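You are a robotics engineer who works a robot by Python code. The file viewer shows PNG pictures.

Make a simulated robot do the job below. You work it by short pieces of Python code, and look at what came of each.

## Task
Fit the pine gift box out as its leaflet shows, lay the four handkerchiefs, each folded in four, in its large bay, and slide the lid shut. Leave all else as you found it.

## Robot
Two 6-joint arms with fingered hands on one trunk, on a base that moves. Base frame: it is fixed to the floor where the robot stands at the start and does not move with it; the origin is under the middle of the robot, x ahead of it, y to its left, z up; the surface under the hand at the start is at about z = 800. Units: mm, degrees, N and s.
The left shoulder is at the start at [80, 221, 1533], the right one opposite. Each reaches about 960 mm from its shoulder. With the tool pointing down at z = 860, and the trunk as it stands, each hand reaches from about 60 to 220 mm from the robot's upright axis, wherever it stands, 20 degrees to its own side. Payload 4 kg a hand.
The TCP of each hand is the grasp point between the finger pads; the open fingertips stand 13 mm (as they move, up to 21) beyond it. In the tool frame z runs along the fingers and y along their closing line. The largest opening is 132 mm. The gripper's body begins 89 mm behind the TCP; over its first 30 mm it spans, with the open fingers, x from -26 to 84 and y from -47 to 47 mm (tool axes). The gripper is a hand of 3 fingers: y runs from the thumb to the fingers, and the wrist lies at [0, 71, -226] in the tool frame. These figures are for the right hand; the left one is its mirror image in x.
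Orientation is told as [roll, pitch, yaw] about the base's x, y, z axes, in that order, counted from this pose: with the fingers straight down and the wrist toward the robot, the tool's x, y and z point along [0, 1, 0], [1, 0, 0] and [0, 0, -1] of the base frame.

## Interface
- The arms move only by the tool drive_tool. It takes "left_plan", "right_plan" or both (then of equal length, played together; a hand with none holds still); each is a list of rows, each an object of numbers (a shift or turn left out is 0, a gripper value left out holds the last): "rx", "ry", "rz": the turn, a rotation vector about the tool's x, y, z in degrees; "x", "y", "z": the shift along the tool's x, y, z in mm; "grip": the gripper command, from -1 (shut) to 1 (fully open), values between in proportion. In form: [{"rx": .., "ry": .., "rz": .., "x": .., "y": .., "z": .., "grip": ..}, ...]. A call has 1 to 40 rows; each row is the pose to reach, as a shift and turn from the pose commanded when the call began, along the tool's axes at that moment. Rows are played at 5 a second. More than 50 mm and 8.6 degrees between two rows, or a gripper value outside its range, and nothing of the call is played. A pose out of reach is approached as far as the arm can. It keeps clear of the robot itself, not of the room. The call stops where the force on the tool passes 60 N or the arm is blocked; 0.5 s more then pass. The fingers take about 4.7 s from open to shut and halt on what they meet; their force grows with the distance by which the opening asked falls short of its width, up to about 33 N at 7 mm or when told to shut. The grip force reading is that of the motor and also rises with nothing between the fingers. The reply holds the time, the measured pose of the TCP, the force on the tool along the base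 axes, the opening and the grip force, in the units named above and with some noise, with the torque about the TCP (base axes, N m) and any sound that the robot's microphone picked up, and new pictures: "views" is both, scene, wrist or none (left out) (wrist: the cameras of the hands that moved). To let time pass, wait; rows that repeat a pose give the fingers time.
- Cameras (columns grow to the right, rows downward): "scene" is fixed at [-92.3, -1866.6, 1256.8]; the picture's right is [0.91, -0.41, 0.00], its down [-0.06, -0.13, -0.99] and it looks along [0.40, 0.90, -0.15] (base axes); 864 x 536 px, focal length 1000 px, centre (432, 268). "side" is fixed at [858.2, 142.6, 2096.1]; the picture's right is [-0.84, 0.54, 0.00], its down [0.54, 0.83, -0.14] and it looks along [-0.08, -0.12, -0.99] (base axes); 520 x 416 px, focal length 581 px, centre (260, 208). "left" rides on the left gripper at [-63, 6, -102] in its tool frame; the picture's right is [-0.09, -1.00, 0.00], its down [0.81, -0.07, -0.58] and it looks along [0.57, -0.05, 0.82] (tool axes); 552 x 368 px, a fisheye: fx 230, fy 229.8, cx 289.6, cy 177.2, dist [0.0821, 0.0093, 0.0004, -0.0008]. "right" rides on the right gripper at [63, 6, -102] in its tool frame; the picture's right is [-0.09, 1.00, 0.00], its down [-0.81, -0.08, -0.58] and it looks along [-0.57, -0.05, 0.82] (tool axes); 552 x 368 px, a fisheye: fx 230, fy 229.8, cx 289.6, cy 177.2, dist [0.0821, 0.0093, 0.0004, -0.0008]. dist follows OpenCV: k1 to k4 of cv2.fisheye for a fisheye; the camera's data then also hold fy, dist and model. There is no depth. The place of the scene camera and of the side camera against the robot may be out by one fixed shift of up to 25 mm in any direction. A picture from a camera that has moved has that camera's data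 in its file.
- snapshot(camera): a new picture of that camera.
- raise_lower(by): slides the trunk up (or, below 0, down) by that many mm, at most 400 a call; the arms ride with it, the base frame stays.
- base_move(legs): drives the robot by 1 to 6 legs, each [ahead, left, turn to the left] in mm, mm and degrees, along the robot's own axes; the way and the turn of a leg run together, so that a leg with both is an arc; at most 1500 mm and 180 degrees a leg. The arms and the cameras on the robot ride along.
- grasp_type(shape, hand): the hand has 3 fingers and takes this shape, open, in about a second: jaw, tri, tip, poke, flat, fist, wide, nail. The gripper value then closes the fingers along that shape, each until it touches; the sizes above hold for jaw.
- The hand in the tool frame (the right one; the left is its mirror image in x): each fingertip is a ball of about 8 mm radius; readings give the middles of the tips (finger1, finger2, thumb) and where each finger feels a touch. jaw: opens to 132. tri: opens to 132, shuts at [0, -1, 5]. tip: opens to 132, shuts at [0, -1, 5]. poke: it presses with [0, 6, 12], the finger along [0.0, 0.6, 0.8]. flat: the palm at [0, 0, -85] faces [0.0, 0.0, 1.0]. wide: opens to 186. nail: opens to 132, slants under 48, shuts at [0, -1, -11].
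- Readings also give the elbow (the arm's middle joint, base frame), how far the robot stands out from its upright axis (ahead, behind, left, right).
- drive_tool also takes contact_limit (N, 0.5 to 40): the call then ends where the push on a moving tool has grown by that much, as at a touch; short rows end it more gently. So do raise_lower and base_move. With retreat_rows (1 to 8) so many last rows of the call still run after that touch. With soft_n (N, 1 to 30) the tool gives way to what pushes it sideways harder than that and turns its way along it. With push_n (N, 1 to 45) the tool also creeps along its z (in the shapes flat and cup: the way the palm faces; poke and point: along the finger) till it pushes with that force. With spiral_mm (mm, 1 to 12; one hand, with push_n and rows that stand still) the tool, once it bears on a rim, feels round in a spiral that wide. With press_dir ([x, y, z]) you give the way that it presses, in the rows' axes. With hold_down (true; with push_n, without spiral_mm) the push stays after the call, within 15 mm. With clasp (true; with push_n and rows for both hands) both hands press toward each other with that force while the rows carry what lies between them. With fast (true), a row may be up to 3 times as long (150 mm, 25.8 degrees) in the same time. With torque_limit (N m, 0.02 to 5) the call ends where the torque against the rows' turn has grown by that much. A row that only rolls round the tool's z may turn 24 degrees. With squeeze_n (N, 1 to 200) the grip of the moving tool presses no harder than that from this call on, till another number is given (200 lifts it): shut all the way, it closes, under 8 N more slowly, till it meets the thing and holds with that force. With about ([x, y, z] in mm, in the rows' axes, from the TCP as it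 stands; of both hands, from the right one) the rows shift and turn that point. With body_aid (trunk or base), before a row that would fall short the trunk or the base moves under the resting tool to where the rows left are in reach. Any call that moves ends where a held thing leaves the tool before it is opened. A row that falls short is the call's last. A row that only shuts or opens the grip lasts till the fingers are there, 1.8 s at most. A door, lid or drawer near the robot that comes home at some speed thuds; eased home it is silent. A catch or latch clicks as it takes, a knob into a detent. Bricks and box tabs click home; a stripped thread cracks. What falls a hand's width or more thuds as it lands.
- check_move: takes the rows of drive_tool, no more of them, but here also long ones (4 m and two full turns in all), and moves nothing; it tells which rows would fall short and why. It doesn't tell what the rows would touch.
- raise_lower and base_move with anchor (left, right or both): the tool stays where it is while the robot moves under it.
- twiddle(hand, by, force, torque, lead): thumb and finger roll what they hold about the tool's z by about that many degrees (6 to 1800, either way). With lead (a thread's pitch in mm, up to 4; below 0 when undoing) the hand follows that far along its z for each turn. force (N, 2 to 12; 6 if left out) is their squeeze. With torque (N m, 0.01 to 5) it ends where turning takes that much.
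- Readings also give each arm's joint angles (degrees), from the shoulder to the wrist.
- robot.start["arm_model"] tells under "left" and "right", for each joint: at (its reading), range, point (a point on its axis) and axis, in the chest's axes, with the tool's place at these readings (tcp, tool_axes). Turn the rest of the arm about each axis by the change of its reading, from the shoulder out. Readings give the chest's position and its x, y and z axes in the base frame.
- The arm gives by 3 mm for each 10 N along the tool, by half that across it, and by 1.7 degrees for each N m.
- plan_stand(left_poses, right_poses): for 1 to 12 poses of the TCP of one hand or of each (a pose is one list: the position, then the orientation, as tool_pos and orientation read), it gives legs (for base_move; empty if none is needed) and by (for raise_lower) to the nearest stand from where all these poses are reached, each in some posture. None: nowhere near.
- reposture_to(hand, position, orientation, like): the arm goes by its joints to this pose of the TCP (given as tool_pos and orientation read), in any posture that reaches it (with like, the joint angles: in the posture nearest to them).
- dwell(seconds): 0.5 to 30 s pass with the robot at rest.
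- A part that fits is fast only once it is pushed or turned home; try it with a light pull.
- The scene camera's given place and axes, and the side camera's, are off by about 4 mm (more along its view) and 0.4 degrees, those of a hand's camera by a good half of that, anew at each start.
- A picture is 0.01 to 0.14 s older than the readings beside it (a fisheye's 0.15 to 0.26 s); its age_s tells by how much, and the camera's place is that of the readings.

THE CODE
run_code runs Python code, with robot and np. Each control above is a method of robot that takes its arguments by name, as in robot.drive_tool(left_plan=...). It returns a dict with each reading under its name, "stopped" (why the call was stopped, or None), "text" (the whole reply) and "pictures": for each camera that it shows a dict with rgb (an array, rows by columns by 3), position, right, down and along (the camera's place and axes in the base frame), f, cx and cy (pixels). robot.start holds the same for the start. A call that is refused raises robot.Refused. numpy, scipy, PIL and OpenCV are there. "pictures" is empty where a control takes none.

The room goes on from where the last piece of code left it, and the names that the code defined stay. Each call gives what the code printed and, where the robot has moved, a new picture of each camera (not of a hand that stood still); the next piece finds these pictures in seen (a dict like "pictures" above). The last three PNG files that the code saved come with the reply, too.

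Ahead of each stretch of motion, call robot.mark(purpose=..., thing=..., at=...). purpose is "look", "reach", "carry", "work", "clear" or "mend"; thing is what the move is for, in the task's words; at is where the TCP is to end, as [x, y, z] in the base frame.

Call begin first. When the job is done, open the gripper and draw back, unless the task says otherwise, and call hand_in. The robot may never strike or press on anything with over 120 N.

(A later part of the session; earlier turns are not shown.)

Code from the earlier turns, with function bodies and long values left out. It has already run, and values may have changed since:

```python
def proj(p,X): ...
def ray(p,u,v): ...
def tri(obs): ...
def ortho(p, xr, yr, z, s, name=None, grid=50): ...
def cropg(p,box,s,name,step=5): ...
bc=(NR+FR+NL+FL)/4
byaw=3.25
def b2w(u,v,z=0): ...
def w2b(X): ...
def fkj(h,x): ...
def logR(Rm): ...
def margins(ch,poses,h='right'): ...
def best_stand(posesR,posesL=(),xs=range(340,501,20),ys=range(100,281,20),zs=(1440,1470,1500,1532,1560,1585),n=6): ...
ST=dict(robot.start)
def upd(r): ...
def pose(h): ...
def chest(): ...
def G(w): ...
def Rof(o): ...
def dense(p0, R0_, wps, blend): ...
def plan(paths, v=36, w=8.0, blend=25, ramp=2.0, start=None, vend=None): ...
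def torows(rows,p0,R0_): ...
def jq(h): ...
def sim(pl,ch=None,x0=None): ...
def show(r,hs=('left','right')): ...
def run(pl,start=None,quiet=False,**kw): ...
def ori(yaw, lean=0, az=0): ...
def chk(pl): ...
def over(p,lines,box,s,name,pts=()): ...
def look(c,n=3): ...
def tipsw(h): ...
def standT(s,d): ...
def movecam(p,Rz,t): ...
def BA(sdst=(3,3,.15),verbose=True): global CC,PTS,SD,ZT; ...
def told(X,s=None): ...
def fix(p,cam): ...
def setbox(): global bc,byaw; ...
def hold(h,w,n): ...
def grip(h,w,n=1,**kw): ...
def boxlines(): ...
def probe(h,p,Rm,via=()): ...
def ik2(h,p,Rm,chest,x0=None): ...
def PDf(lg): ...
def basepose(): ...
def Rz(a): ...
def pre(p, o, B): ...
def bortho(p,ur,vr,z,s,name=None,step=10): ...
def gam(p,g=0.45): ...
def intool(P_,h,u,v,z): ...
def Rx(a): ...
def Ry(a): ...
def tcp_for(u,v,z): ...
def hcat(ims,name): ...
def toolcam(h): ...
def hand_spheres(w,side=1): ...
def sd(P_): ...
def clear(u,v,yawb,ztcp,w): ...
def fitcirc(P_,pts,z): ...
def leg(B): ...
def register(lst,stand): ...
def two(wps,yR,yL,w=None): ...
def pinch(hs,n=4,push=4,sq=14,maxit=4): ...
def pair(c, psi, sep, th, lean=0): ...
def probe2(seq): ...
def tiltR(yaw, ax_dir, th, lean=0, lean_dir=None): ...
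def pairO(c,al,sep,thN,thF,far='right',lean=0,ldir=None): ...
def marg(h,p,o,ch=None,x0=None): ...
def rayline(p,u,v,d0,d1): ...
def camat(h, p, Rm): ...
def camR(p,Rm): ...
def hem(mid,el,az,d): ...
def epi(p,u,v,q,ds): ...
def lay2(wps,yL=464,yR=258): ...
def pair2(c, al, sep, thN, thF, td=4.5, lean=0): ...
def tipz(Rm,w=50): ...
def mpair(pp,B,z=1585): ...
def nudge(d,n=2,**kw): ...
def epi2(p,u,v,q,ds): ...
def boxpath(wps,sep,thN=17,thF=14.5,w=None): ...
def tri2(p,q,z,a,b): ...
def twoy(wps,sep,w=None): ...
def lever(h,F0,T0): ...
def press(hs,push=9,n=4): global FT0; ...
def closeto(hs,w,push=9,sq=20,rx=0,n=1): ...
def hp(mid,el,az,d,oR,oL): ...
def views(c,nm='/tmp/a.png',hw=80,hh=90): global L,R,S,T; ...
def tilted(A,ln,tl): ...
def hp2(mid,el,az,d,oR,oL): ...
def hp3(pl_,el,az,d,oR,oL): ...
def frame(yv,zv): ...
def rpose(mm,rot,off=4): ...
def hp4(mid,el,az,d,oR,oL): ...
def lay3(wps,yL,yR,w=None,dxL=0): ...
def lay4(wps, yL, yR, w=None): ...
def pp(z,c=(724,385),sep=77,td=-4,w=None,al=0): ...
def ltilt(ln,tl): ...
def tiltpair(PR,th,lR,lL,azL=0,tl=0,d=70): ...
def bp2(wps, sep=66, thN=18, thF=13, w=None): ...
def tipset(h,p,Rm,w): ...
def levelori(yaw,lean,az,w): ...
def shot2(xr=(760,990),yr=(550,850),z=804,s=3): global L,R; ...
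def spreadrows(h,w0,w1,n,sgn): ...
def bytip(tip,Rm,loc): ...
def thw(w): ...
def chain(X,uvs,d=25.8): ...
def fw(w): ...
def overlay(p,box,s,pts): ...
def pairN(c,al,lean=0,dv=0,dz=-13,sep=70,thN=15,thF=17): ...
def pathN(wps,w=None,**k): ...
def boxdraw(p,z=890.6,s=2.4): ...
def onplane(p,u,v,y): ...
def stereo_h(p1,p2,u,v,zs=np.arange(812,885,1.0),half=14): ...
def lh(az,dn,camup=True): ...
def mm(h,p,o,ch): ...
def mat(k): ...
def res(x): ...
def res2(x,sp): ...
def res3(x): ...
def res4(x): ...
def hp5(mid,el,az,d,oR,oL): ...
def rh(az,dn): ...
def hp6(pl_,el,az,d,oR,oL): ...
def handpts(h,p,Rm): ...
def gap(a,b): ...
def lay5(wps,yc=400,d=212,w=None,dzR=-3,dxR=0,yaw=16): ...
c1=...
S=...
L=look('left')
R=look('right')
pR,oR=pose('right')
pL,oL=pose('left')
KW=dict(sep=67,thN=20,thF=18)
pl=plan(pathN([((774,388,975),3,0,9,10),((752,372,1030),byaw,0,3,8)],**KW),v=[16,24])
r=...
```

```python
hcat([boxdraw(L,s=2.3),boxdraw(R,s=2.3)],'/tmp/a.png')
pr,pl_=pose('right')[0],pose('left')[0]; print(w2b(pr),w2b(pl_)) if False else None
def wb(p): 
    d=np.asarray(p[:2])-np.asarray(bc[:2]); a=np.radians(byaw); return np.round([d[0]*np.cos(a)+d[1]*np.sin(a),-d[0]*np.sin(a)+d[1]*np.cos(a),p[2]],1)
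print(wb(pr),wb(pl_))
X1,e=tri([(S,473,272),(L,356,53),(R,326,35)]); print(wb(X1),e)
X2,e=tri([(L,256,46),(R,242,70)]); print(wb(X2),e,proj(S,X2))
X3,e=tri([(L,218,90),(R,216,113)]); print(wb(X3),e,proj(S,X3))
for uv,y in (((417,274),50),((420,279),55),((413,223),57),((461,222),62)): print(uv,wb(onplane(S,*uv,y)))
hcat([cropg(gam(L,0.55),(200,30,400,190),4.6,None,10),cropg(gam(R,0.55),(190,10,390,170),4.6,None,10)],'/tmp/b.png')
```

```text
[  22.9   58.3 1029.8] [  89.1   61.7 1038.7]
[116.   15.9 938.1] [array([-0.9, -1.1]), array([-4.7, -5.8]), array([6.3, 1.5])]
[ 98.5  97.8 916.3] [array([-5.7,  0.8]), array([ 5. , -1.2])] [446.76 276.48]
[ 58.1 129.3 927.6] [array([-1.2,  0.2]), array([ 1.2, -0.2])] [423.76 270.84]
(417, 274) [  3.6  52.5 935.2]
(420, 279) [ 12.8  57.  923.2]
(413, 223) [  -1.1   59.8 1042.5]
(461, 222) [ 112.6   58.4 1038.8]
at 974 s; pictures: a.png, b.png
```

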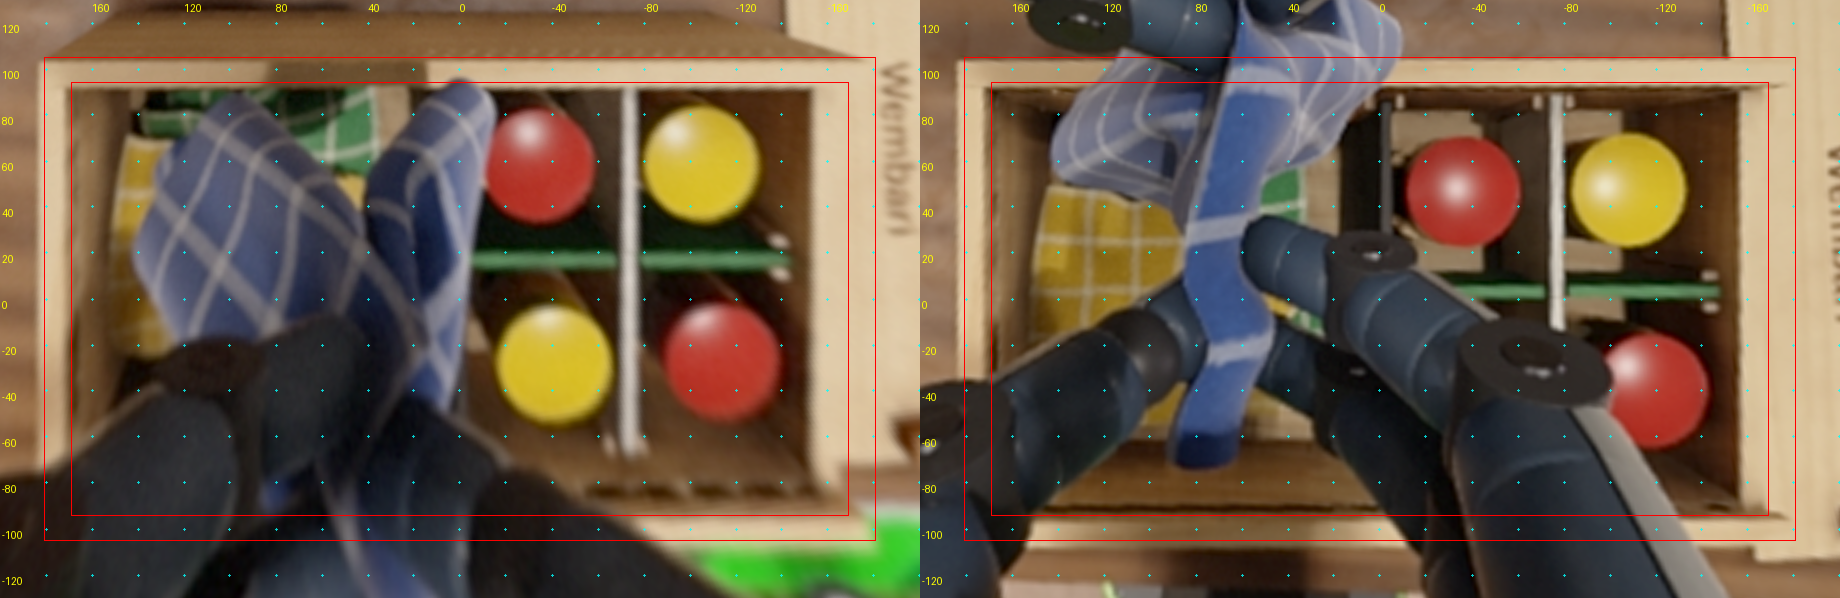

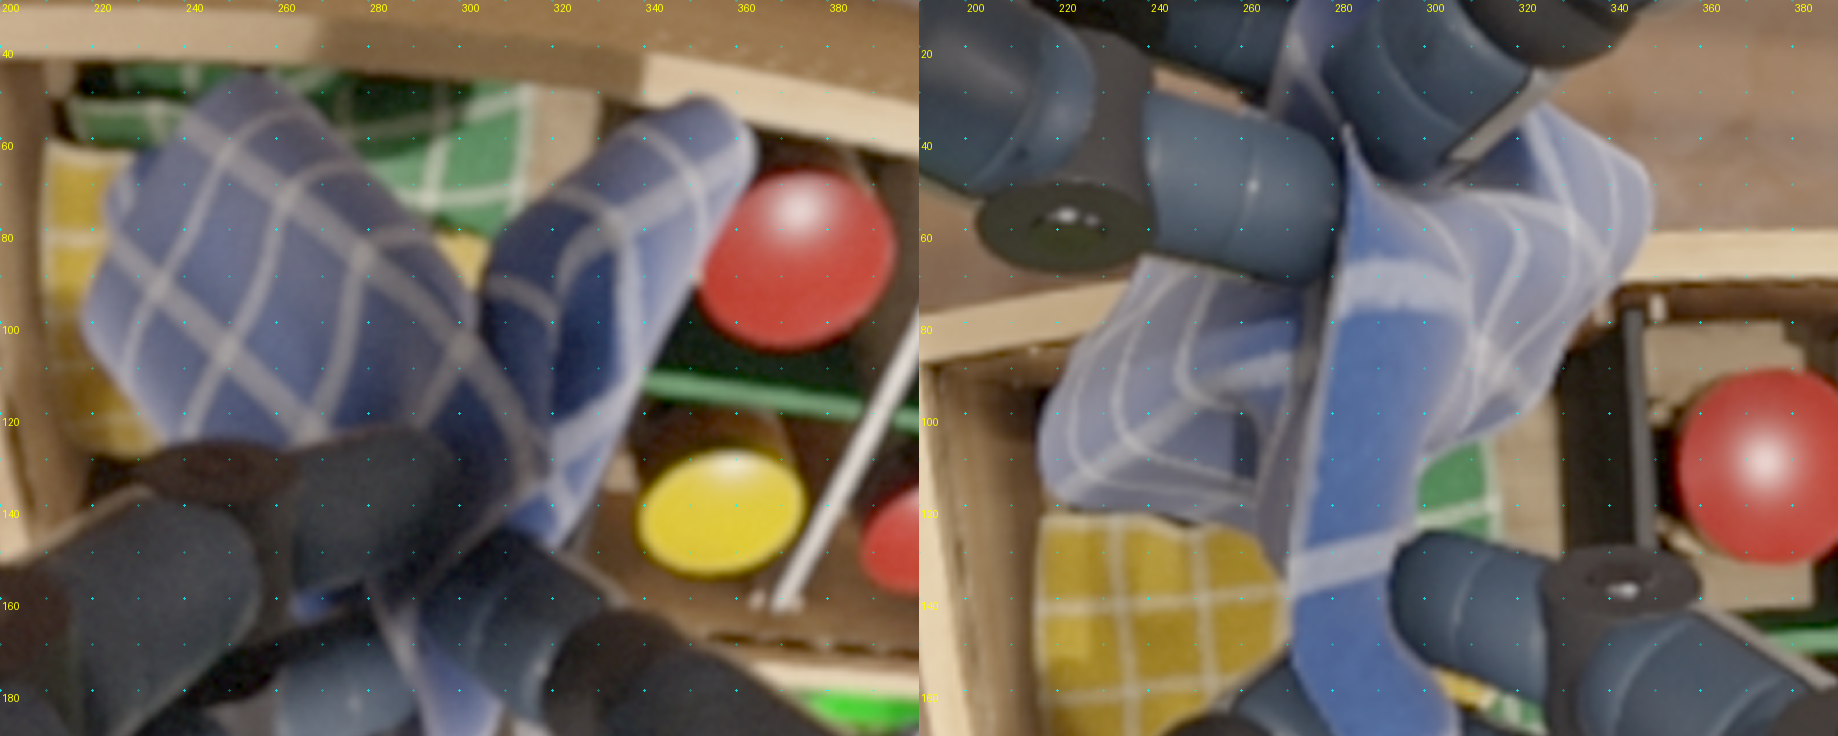

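```python
uc=6
wp=[(b2w(30,150,1035),byaw,0,3,8),(b2w(uc,238,1022),byaw,0,3,8),(b2w(uc,232,978),byaw,3,3,8),(b2w(uc,180,962),byaw,8,2,7),(b2w(uc,140,943),byaw,12,2,6),(b2w(uc,104,921),byaw,14,2,5)]
pl=plan(pathN(wp,**KW),v=[36,30,18,18,16,14],blend=20)
print([gap(a,b) for a,b in zip(pl['left'],pl['right'])])
if chk(pl):
    r=run(pl); print(ST['left_fingertips'],ST['right_fingertips'])
    views(b2w(0,120,900),hh=60,hw=60)
```

```text
[0, 0, 1, 1, 1, 1, 1, 1, 1, 1, 1, 1, 1, 1, 1, 1, 2, 2, 2]
right 19 rows; margins [25, 26, 28, 31, 33, 35, 36, 36, 35, 32, 30, 28, 26, 24, 23, 22, 21, 20, 20] end [-36. -12.  91.  52. -42.  89.] max dj 5
left 19 rows; margins [13, 11, 7, 4, 2, 0, -1, 1, 4, 7, 9, 11, 14, 16, 18, 20, 22, 23, 24] end [-15.  13.  71.  30. -89. 115.] max dj 4
every row is in reach
t 978.1 stopped: None
  right [668.1, 97.3, 921.1] [19.9, 14.0, -87.1] F [0.2, -2.7, -0.9] T [0.33, -0.1, 0.05] w 0.0 gf 21.6
  left [734.0, 102.9, 926.3] [18.0, -13.8, 93.1] F [-2.3, 1.3, 2.4] T [-0.19, -0.34, 0.03] w 0.0 gf 21.9
   | left joints allow a turn about the tool's z of: [50.0, -50.0]
   | right joints allow a turn about the tool's z of: [30.0, -130.0]
   | stops so far: 1
[[-12.1, 3.9, 5.4], [11.5, 4.4, 5.5], [0.9, -9.3, 3.7]] [[11.7, 6.0, 5.5], [-12.1, 5.3, 5.8], [-0.2, -7.0, 5.0]]
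at 978 s; pictures: scene, right, left, side, a.png, b.png
```

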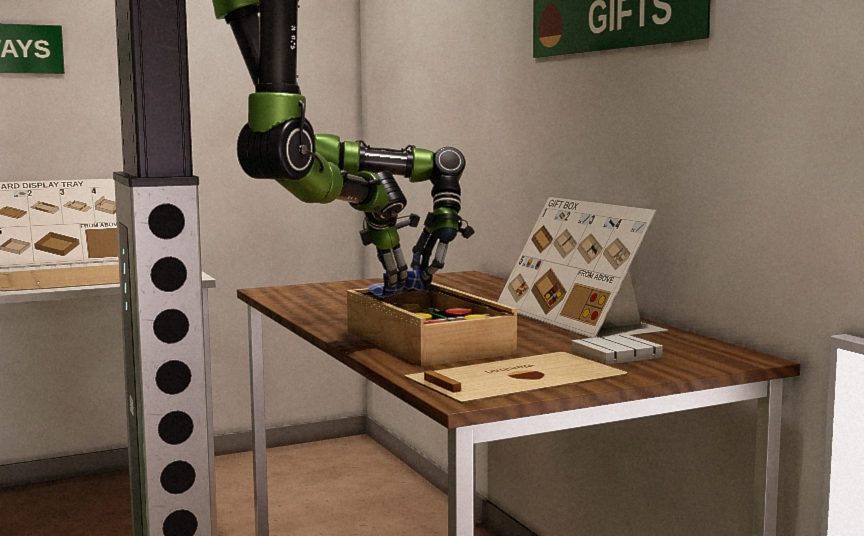

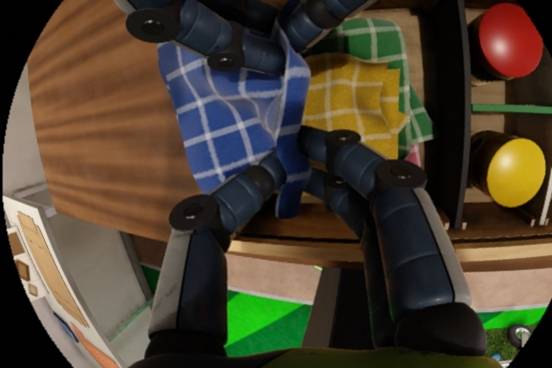

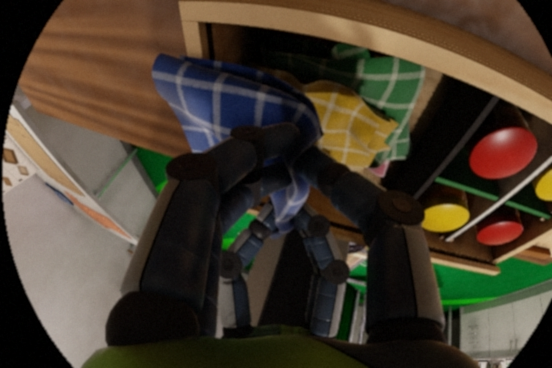

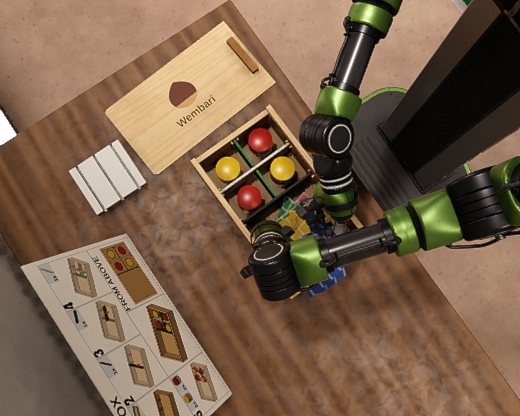

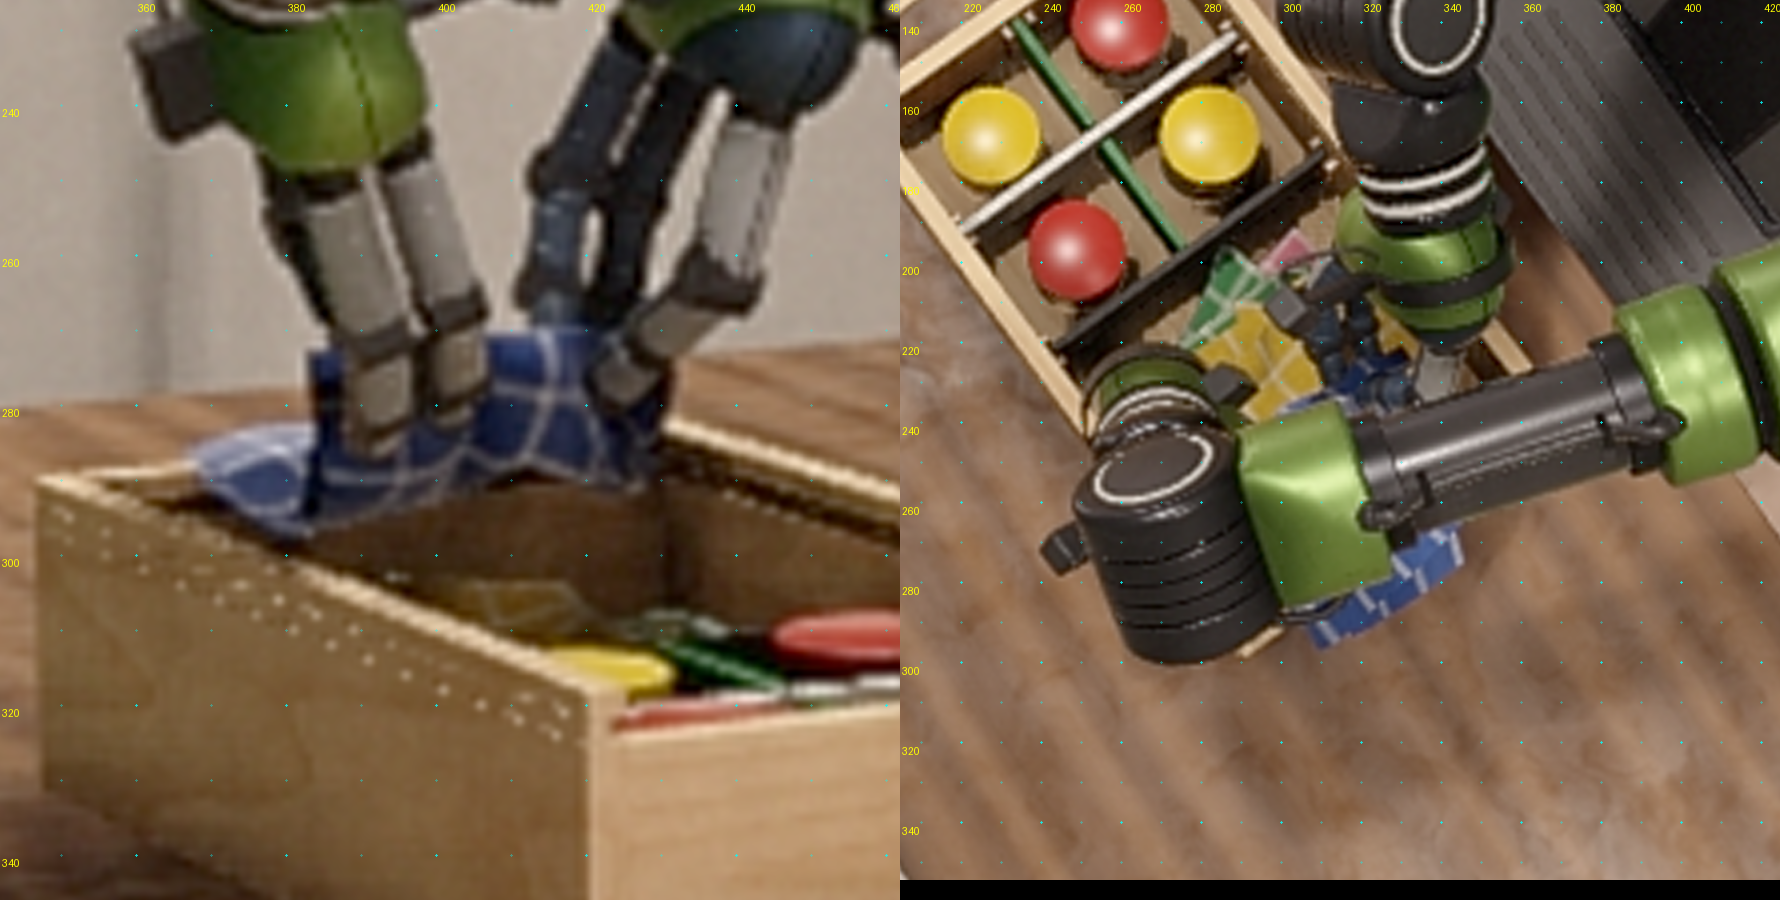

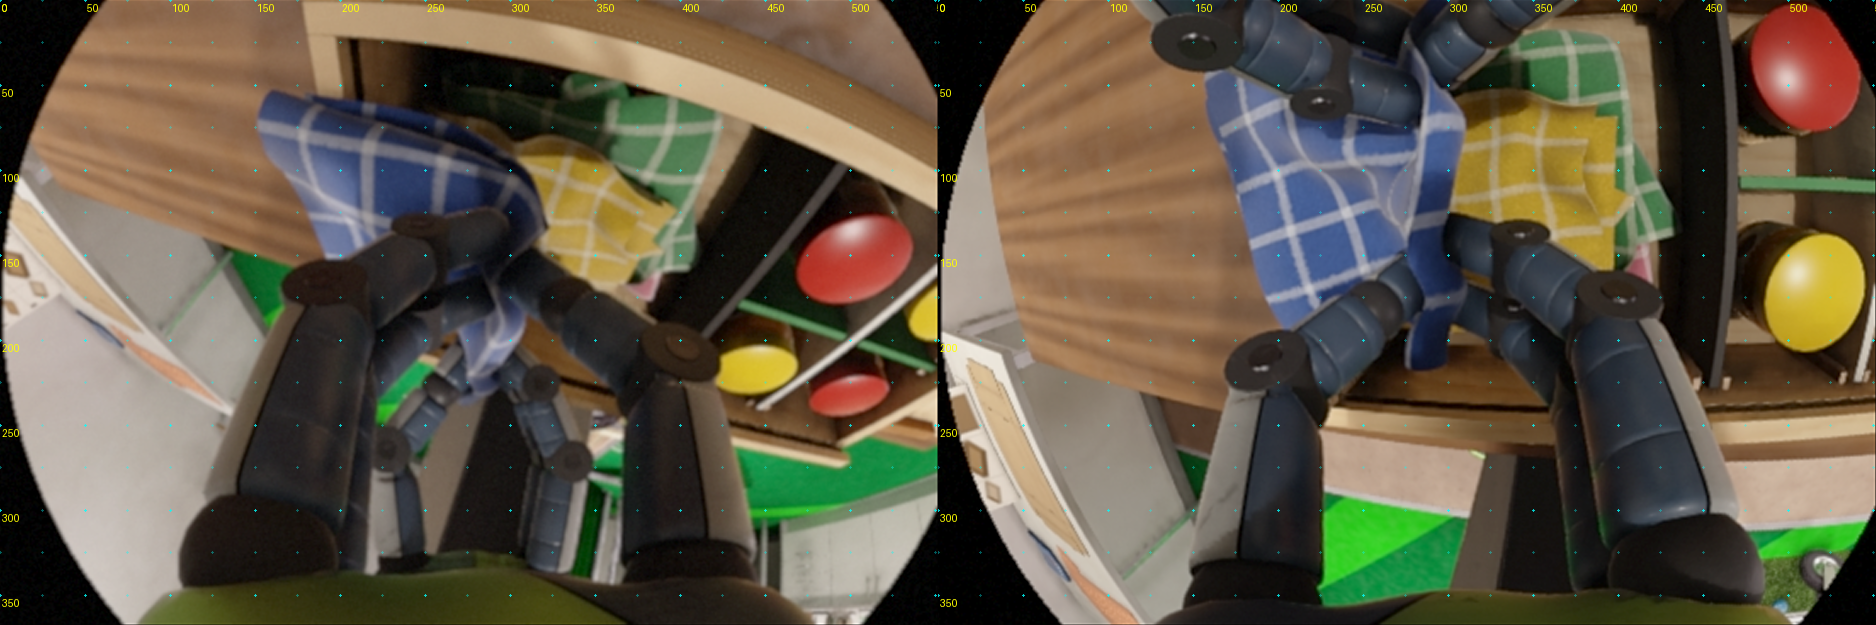

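```python
wp=[(b2w(uc,66,900),byaw,14,2,5),(b2w(uc,46,880),byaw,12,2,4),(b2w(uc,37,868),byaw,10,2,4)]
pl=plan(pathN(wp,**KW),v=[13,10,7],blend=8)
if chk(pl):
    r=run(pl); print(ST['left_fingertips'],ST['right_fingertips']); print([wb(t) for t in tipsw('left')+tipsw('right')])
    views(b2w(0,80,880),hh=60,hw=60)
```

```text
right 11 rows; margins [20, 20, 19, 19, 19, 19, 19, 19, 19, 19, 19] end [-27. -13.  84.  57. -45.  75.] max dj 3
left 11 rows; margins [24, 26, 27, 29, 31, 33, 35, 36, 38, 38, 39] end [-21.  20.  50.  36. -74. 111.] max dj 3
every row is in reach
t 980.7 stopped: None
  right [671.9, 33.0, 867.9] [20.2, 10.4, -86.6] F [1.3, -2.4, -0.8] T [0.26, -0.05, 0.03] w 0.0 gf 22.2
  left [738.8, 39.0, 871.8] [17.8, -10.4, 93.2] F [-2.6, 1.1, 2.5] T [-0.09, -0.27, 0.02] w 0.0 gf 22.2
   | left joints allow a turn about the tool's z of: [30.0, -50.0]
   | right joints allow a turn about the tool's z of: [40.0, -300.0]
   | stops so far: 1
[[-12.1, 3.9, 5.4], [11.5, 4.4, 5.5], [0.9, -9.3, 3.7]] [[11.7, 6.0, 5.5], [-12.1, 5.3, 5.8], [-0.2, -7.0, 5.0]]
[array([ 49.8,  44.9, 863.8]), array([ 27.3,  44.1, 870.9]), array([ 38. ,  30.9, 866.9]), array([-14.3,  31.5, 865.7]), array([-36.5,  33.7, 857.5]), array([-25.7,  44.9, 864.5])]
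at 981 s; pictures: scene, right, left, side, a.png, b.png
```

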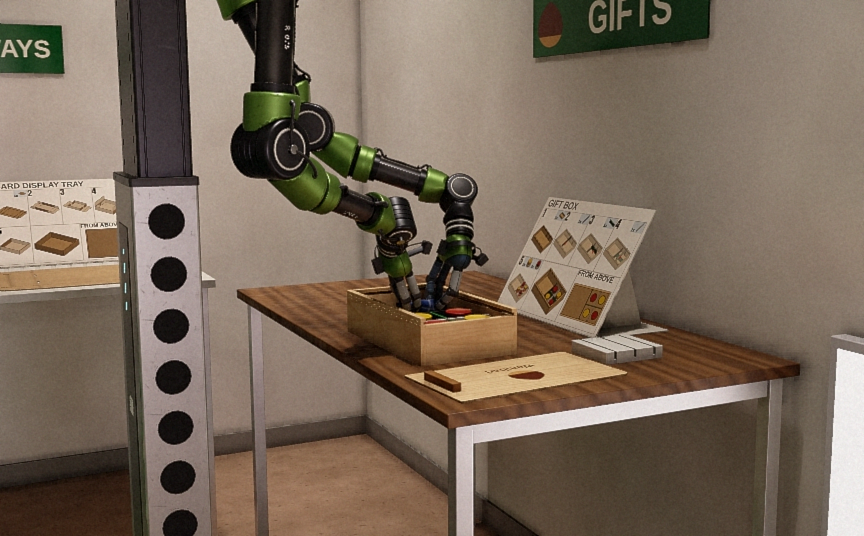

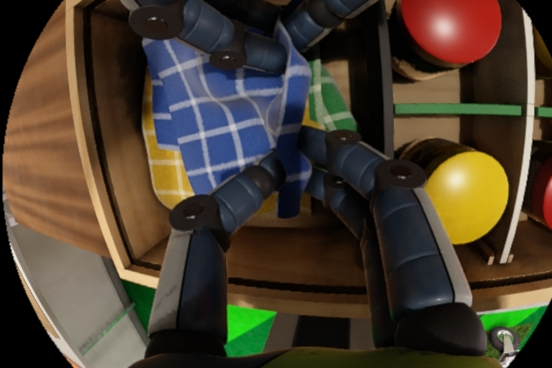

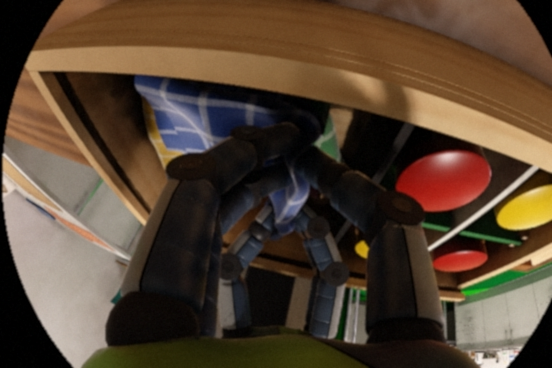

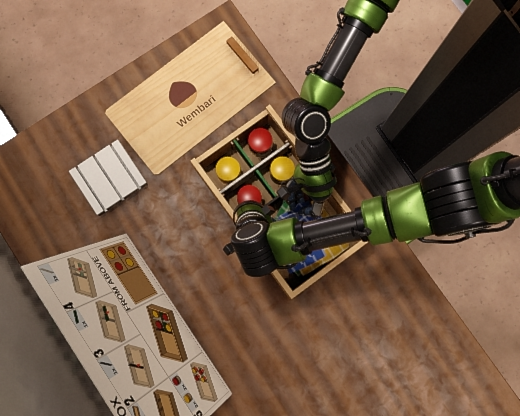

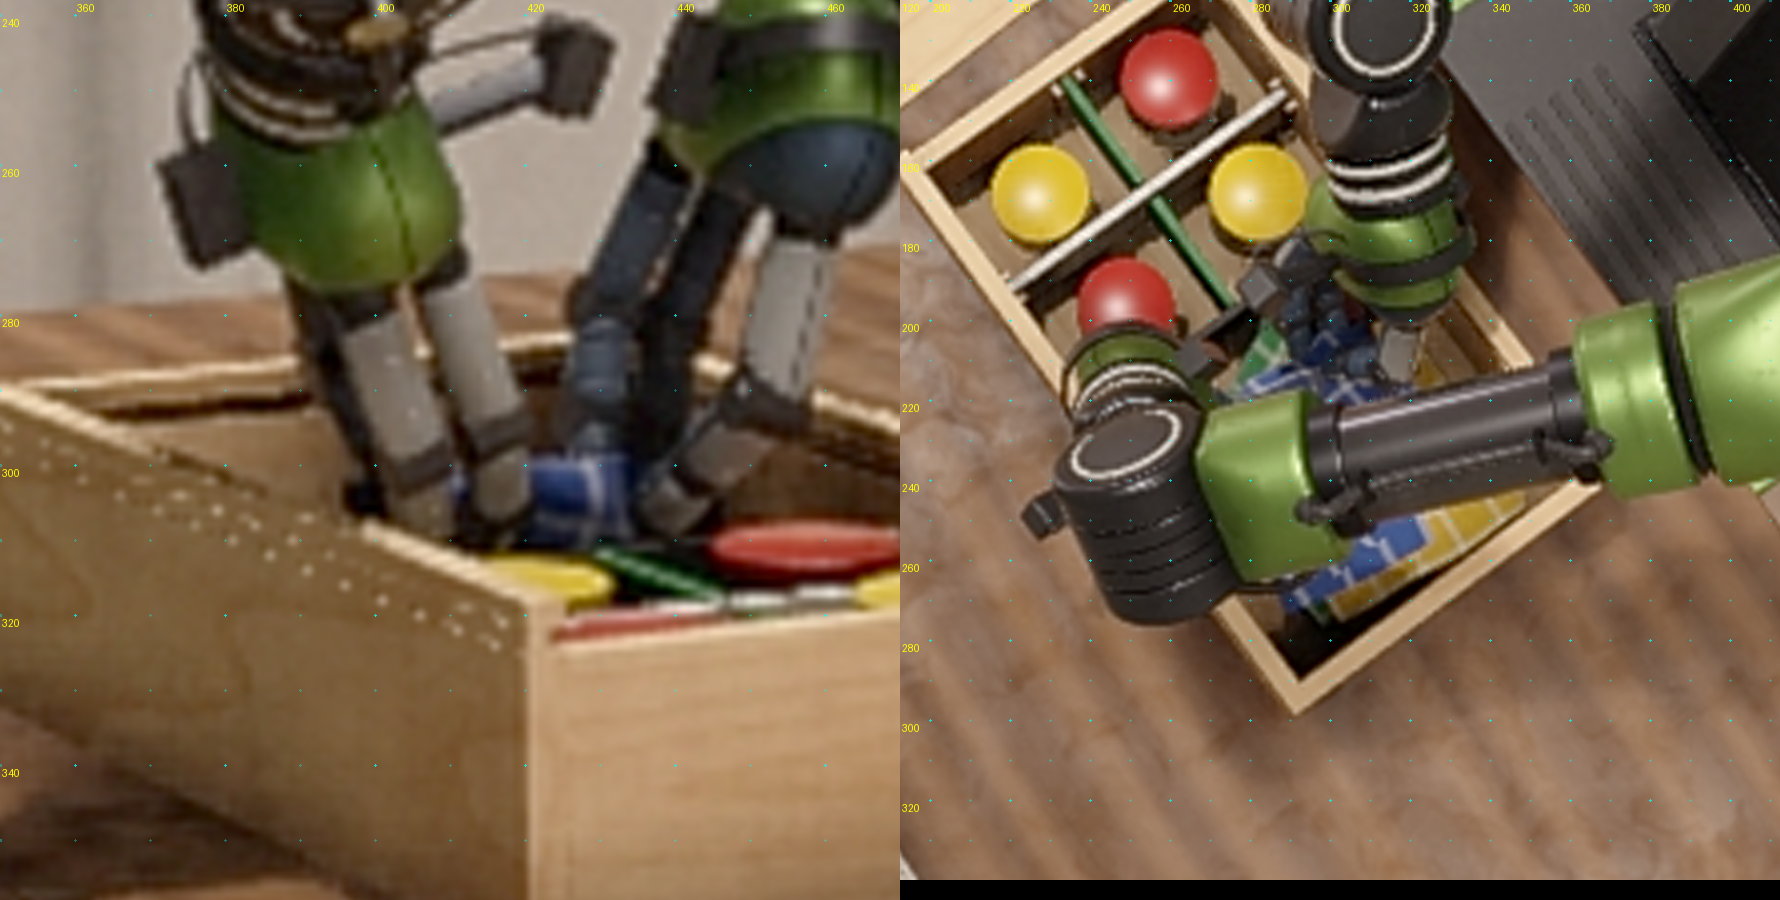

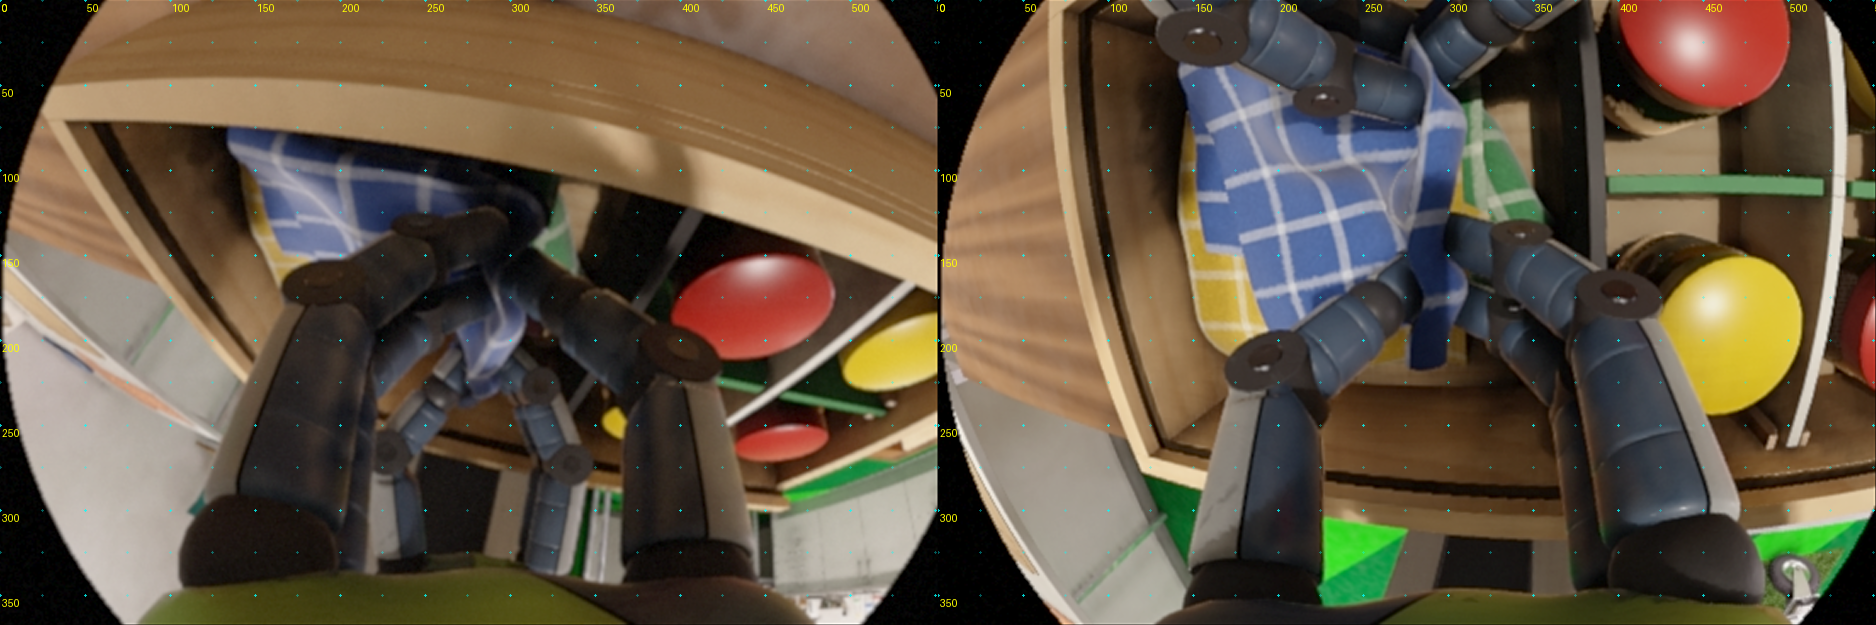

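```python
robot.mark(purpose='clear',thing='blue handkerchief',at=[float(v) for v in b2w(-28,10,930)])
a=pathN([(b2w(uc,37,871),byaw,7,2,4)],w=22,**KW)
pl=plan(a,v=0.8,w=0.7,ramp=0.01); print(len(pl['left']))
r=run(pl,quiet=True); print(r['stopped'],ST['left_grip_width'],ST['right_grip_width'])
pl=plan(pathN([(b2w(uc,28,880),byaw,4,2,4),(b2w(uc,14,894),byaw,2,2,4),(b2w(uc,8,935),byaw,0,2,4)],w=24,sep=74,thN=20,thF=18),v=[7,9,16],blend=6)
if chk(pl):
    r=run(pl)
    S=look('scene',6); T=look('side',4); L=look('left',3); R=look('right',3)
    hcat([cropg(gam(S,0.6),(370,270,480,330),9,None,5),cropg(gam(R,0.6),(100,0,400,260),3,None,20)],'/tmp/a.png')
    hcat([bortho(gam(L,0.6),(-110,110),(-30,190),855,4,None,20),bortho(gam(R,0.6),(-110,110),(-30,190),855,4,None,20)],'/tmp/b.png')
```

```text
5
None 23.4 23.0
right 9 rows; margins [19, 19, 18, 18, 17, 16, 16, 15, 15] end [-28. -17. 102.  35. -55.  95.] max dj 3
left 9 rows; margins [38, 37, 37, 36, 36, 34, 32, 31, 30] end [-20.  16.  67.  44. -83. 114.] max dj 4
every row is in reach
t 984.6 stopped: None
  right [668.9, 3.8, 935.0] [19.8, -0.2, -86.9] F [-1.4, -2.5, -0.6] T [0.34, -0.24, 0.03] w 24.0 gf 0.0
  left [743.3, 9.5, 938.7] [18.2, 0.0, 93.2] F [-0.9, 0.5, 0.4] T [-0.07, -0.15, 0.06] w 24.0 gf 0.0
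   | left joints allow a turn about the tool's z of: [90.0, -50.0]
   | right joints allow a turn about the tool's z of: [40.0, -300.0]
   | stops so far: 1
at 985 s; pictures: scene, right, left, side, a.png, b.png
```

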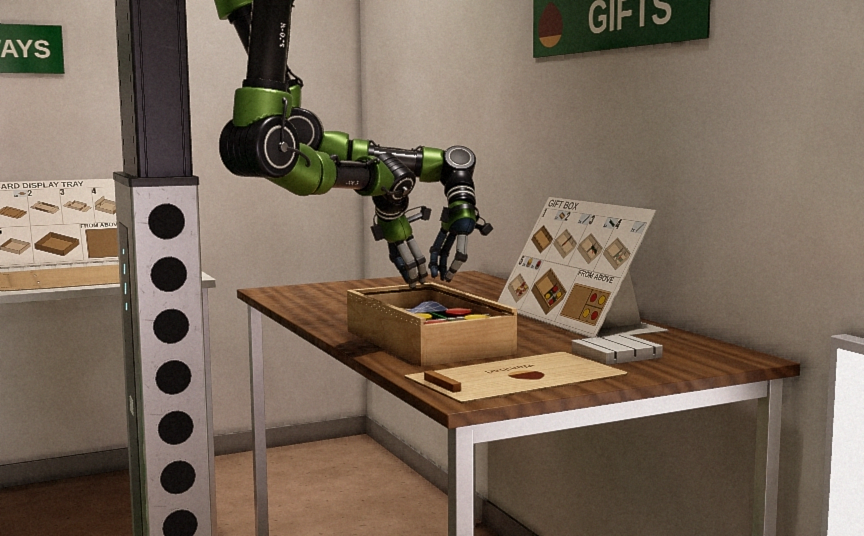

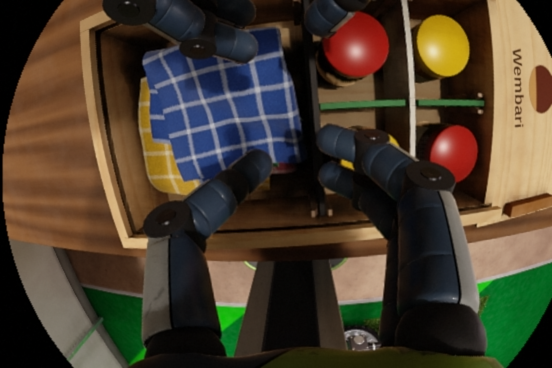

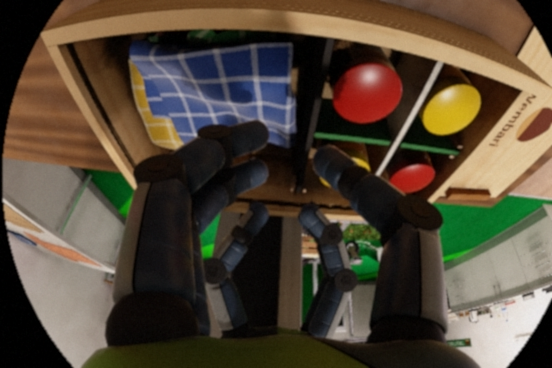

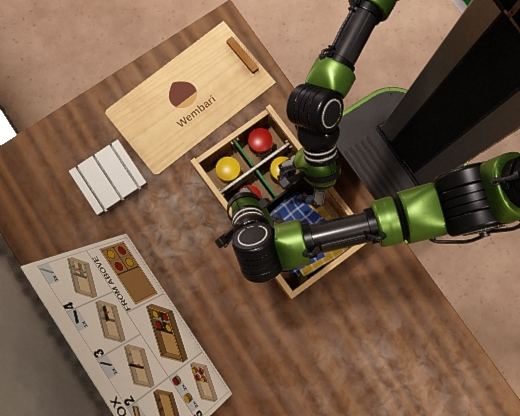

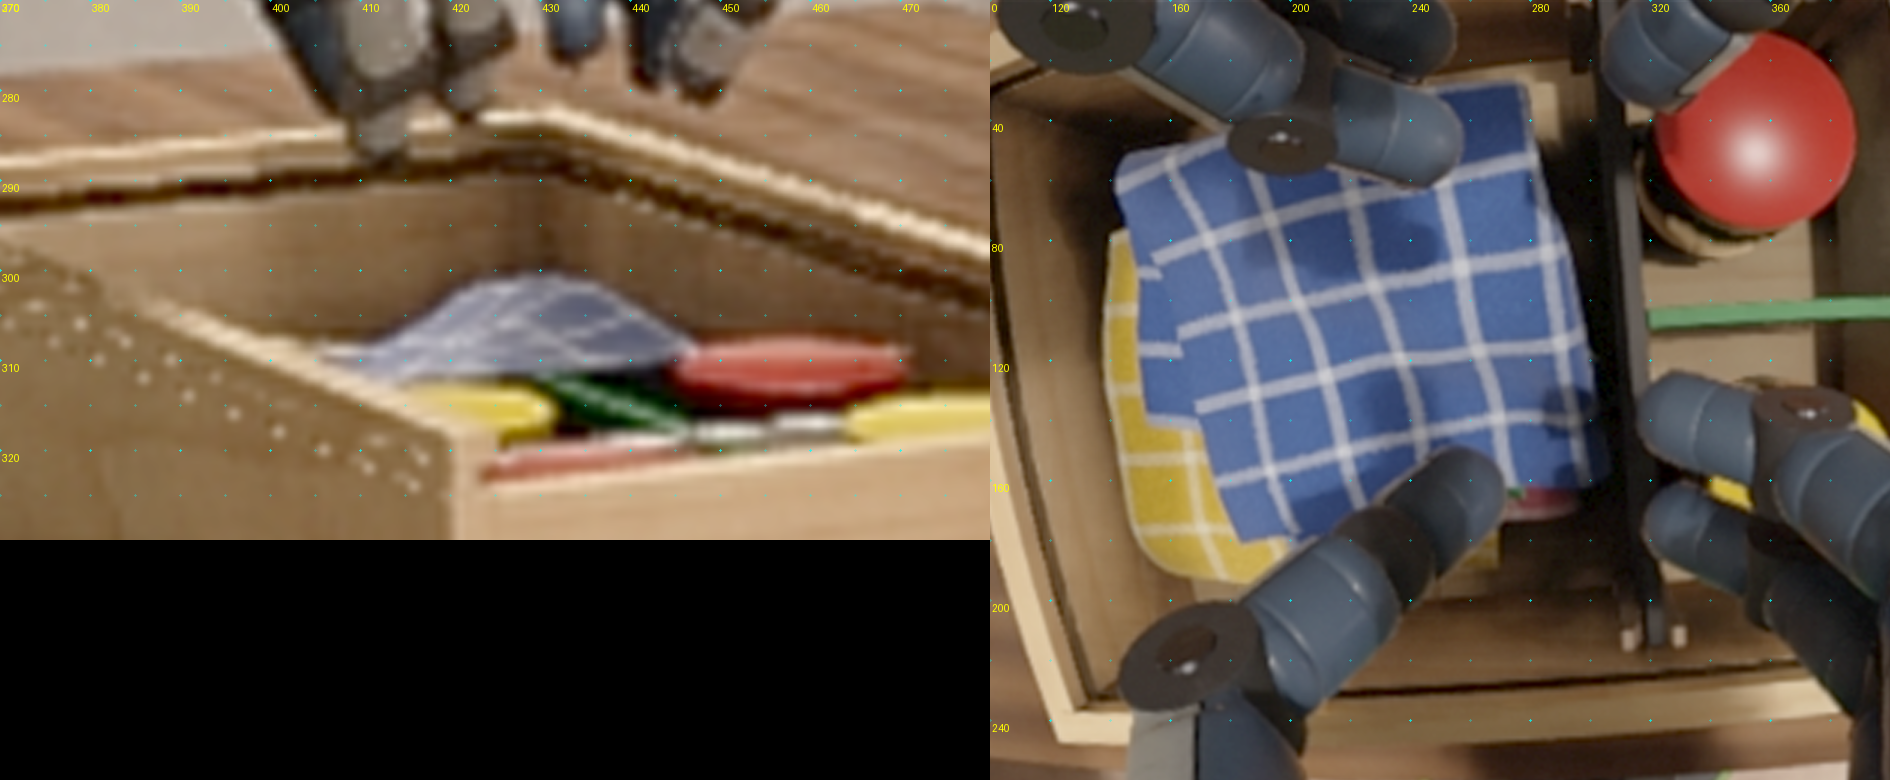

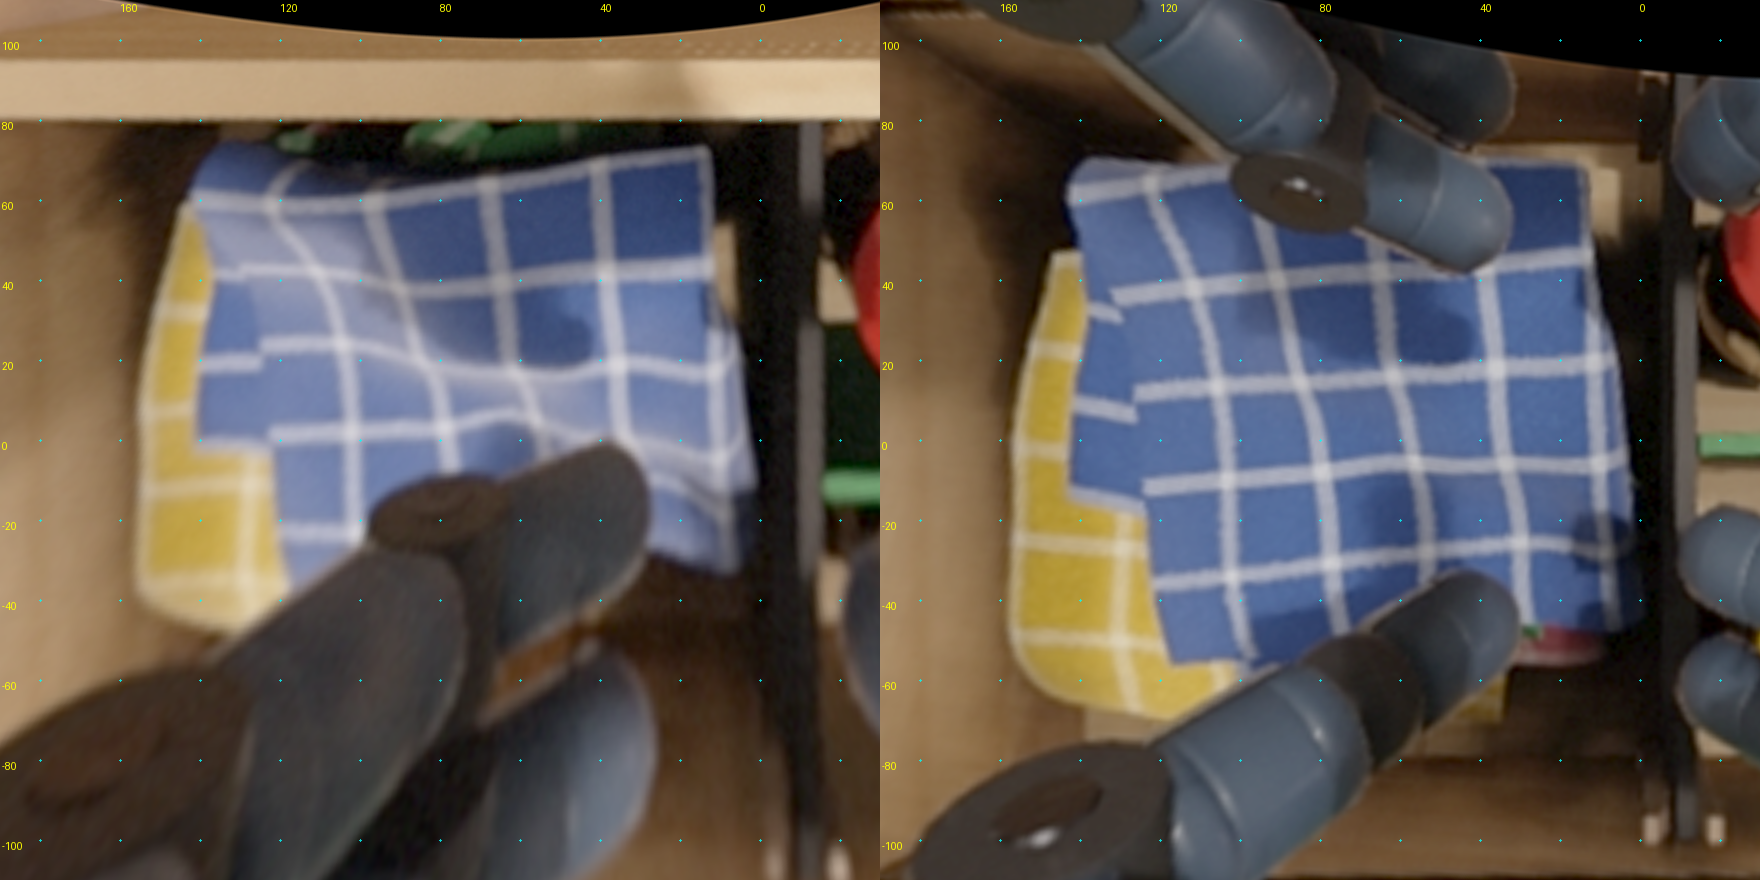

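```python
for u,v in ((60,122),(40,108),(40,64),(40,40),(18,36),(0,100),(0,60),(62,135)):
    print(u,v,stereo_h(L,R,u,v,half=12))
for uv,v in (((428,301),90),((428,301),120),((422,302),130),((435,302),70)):
    w=np.ravel(ray(S,*uv)); o=np.array(S['position']); t=(b2w(60,v,860)[1]-o[1])/w[1]; print(uv,wb(o+w*t))
ortho(gam(T,0.7),(500,1000),(-480,-120),805,2.4,'/tmp/a.png',20)
cropg(gam(S,0.7),(395,300,640,410),7,'/tmp/b.png',10)
```

```text
60 122 (863, np.float64(0.73))
40 108 (851, np.float64(0.75))
40 64 (858, np.float64(0.87))
40 40 (856, np.float64(0.8))
18 36 (855, np.float64(0.94))
0 100 (841, np.float64(0.82))
0 60 (841, np.float64(0.5))
62 135 (861, np.float64(0.81))
(428, 301) [ 48.5  90.6 867.4]
(428, 301) [ 63.2 119.8 861.4]
(422, 302) [ 53.7 130.4 858.3]
(435, 302) [ 55.   70.3 867.9]
at 985 s; pictures: a.png, b.png
```

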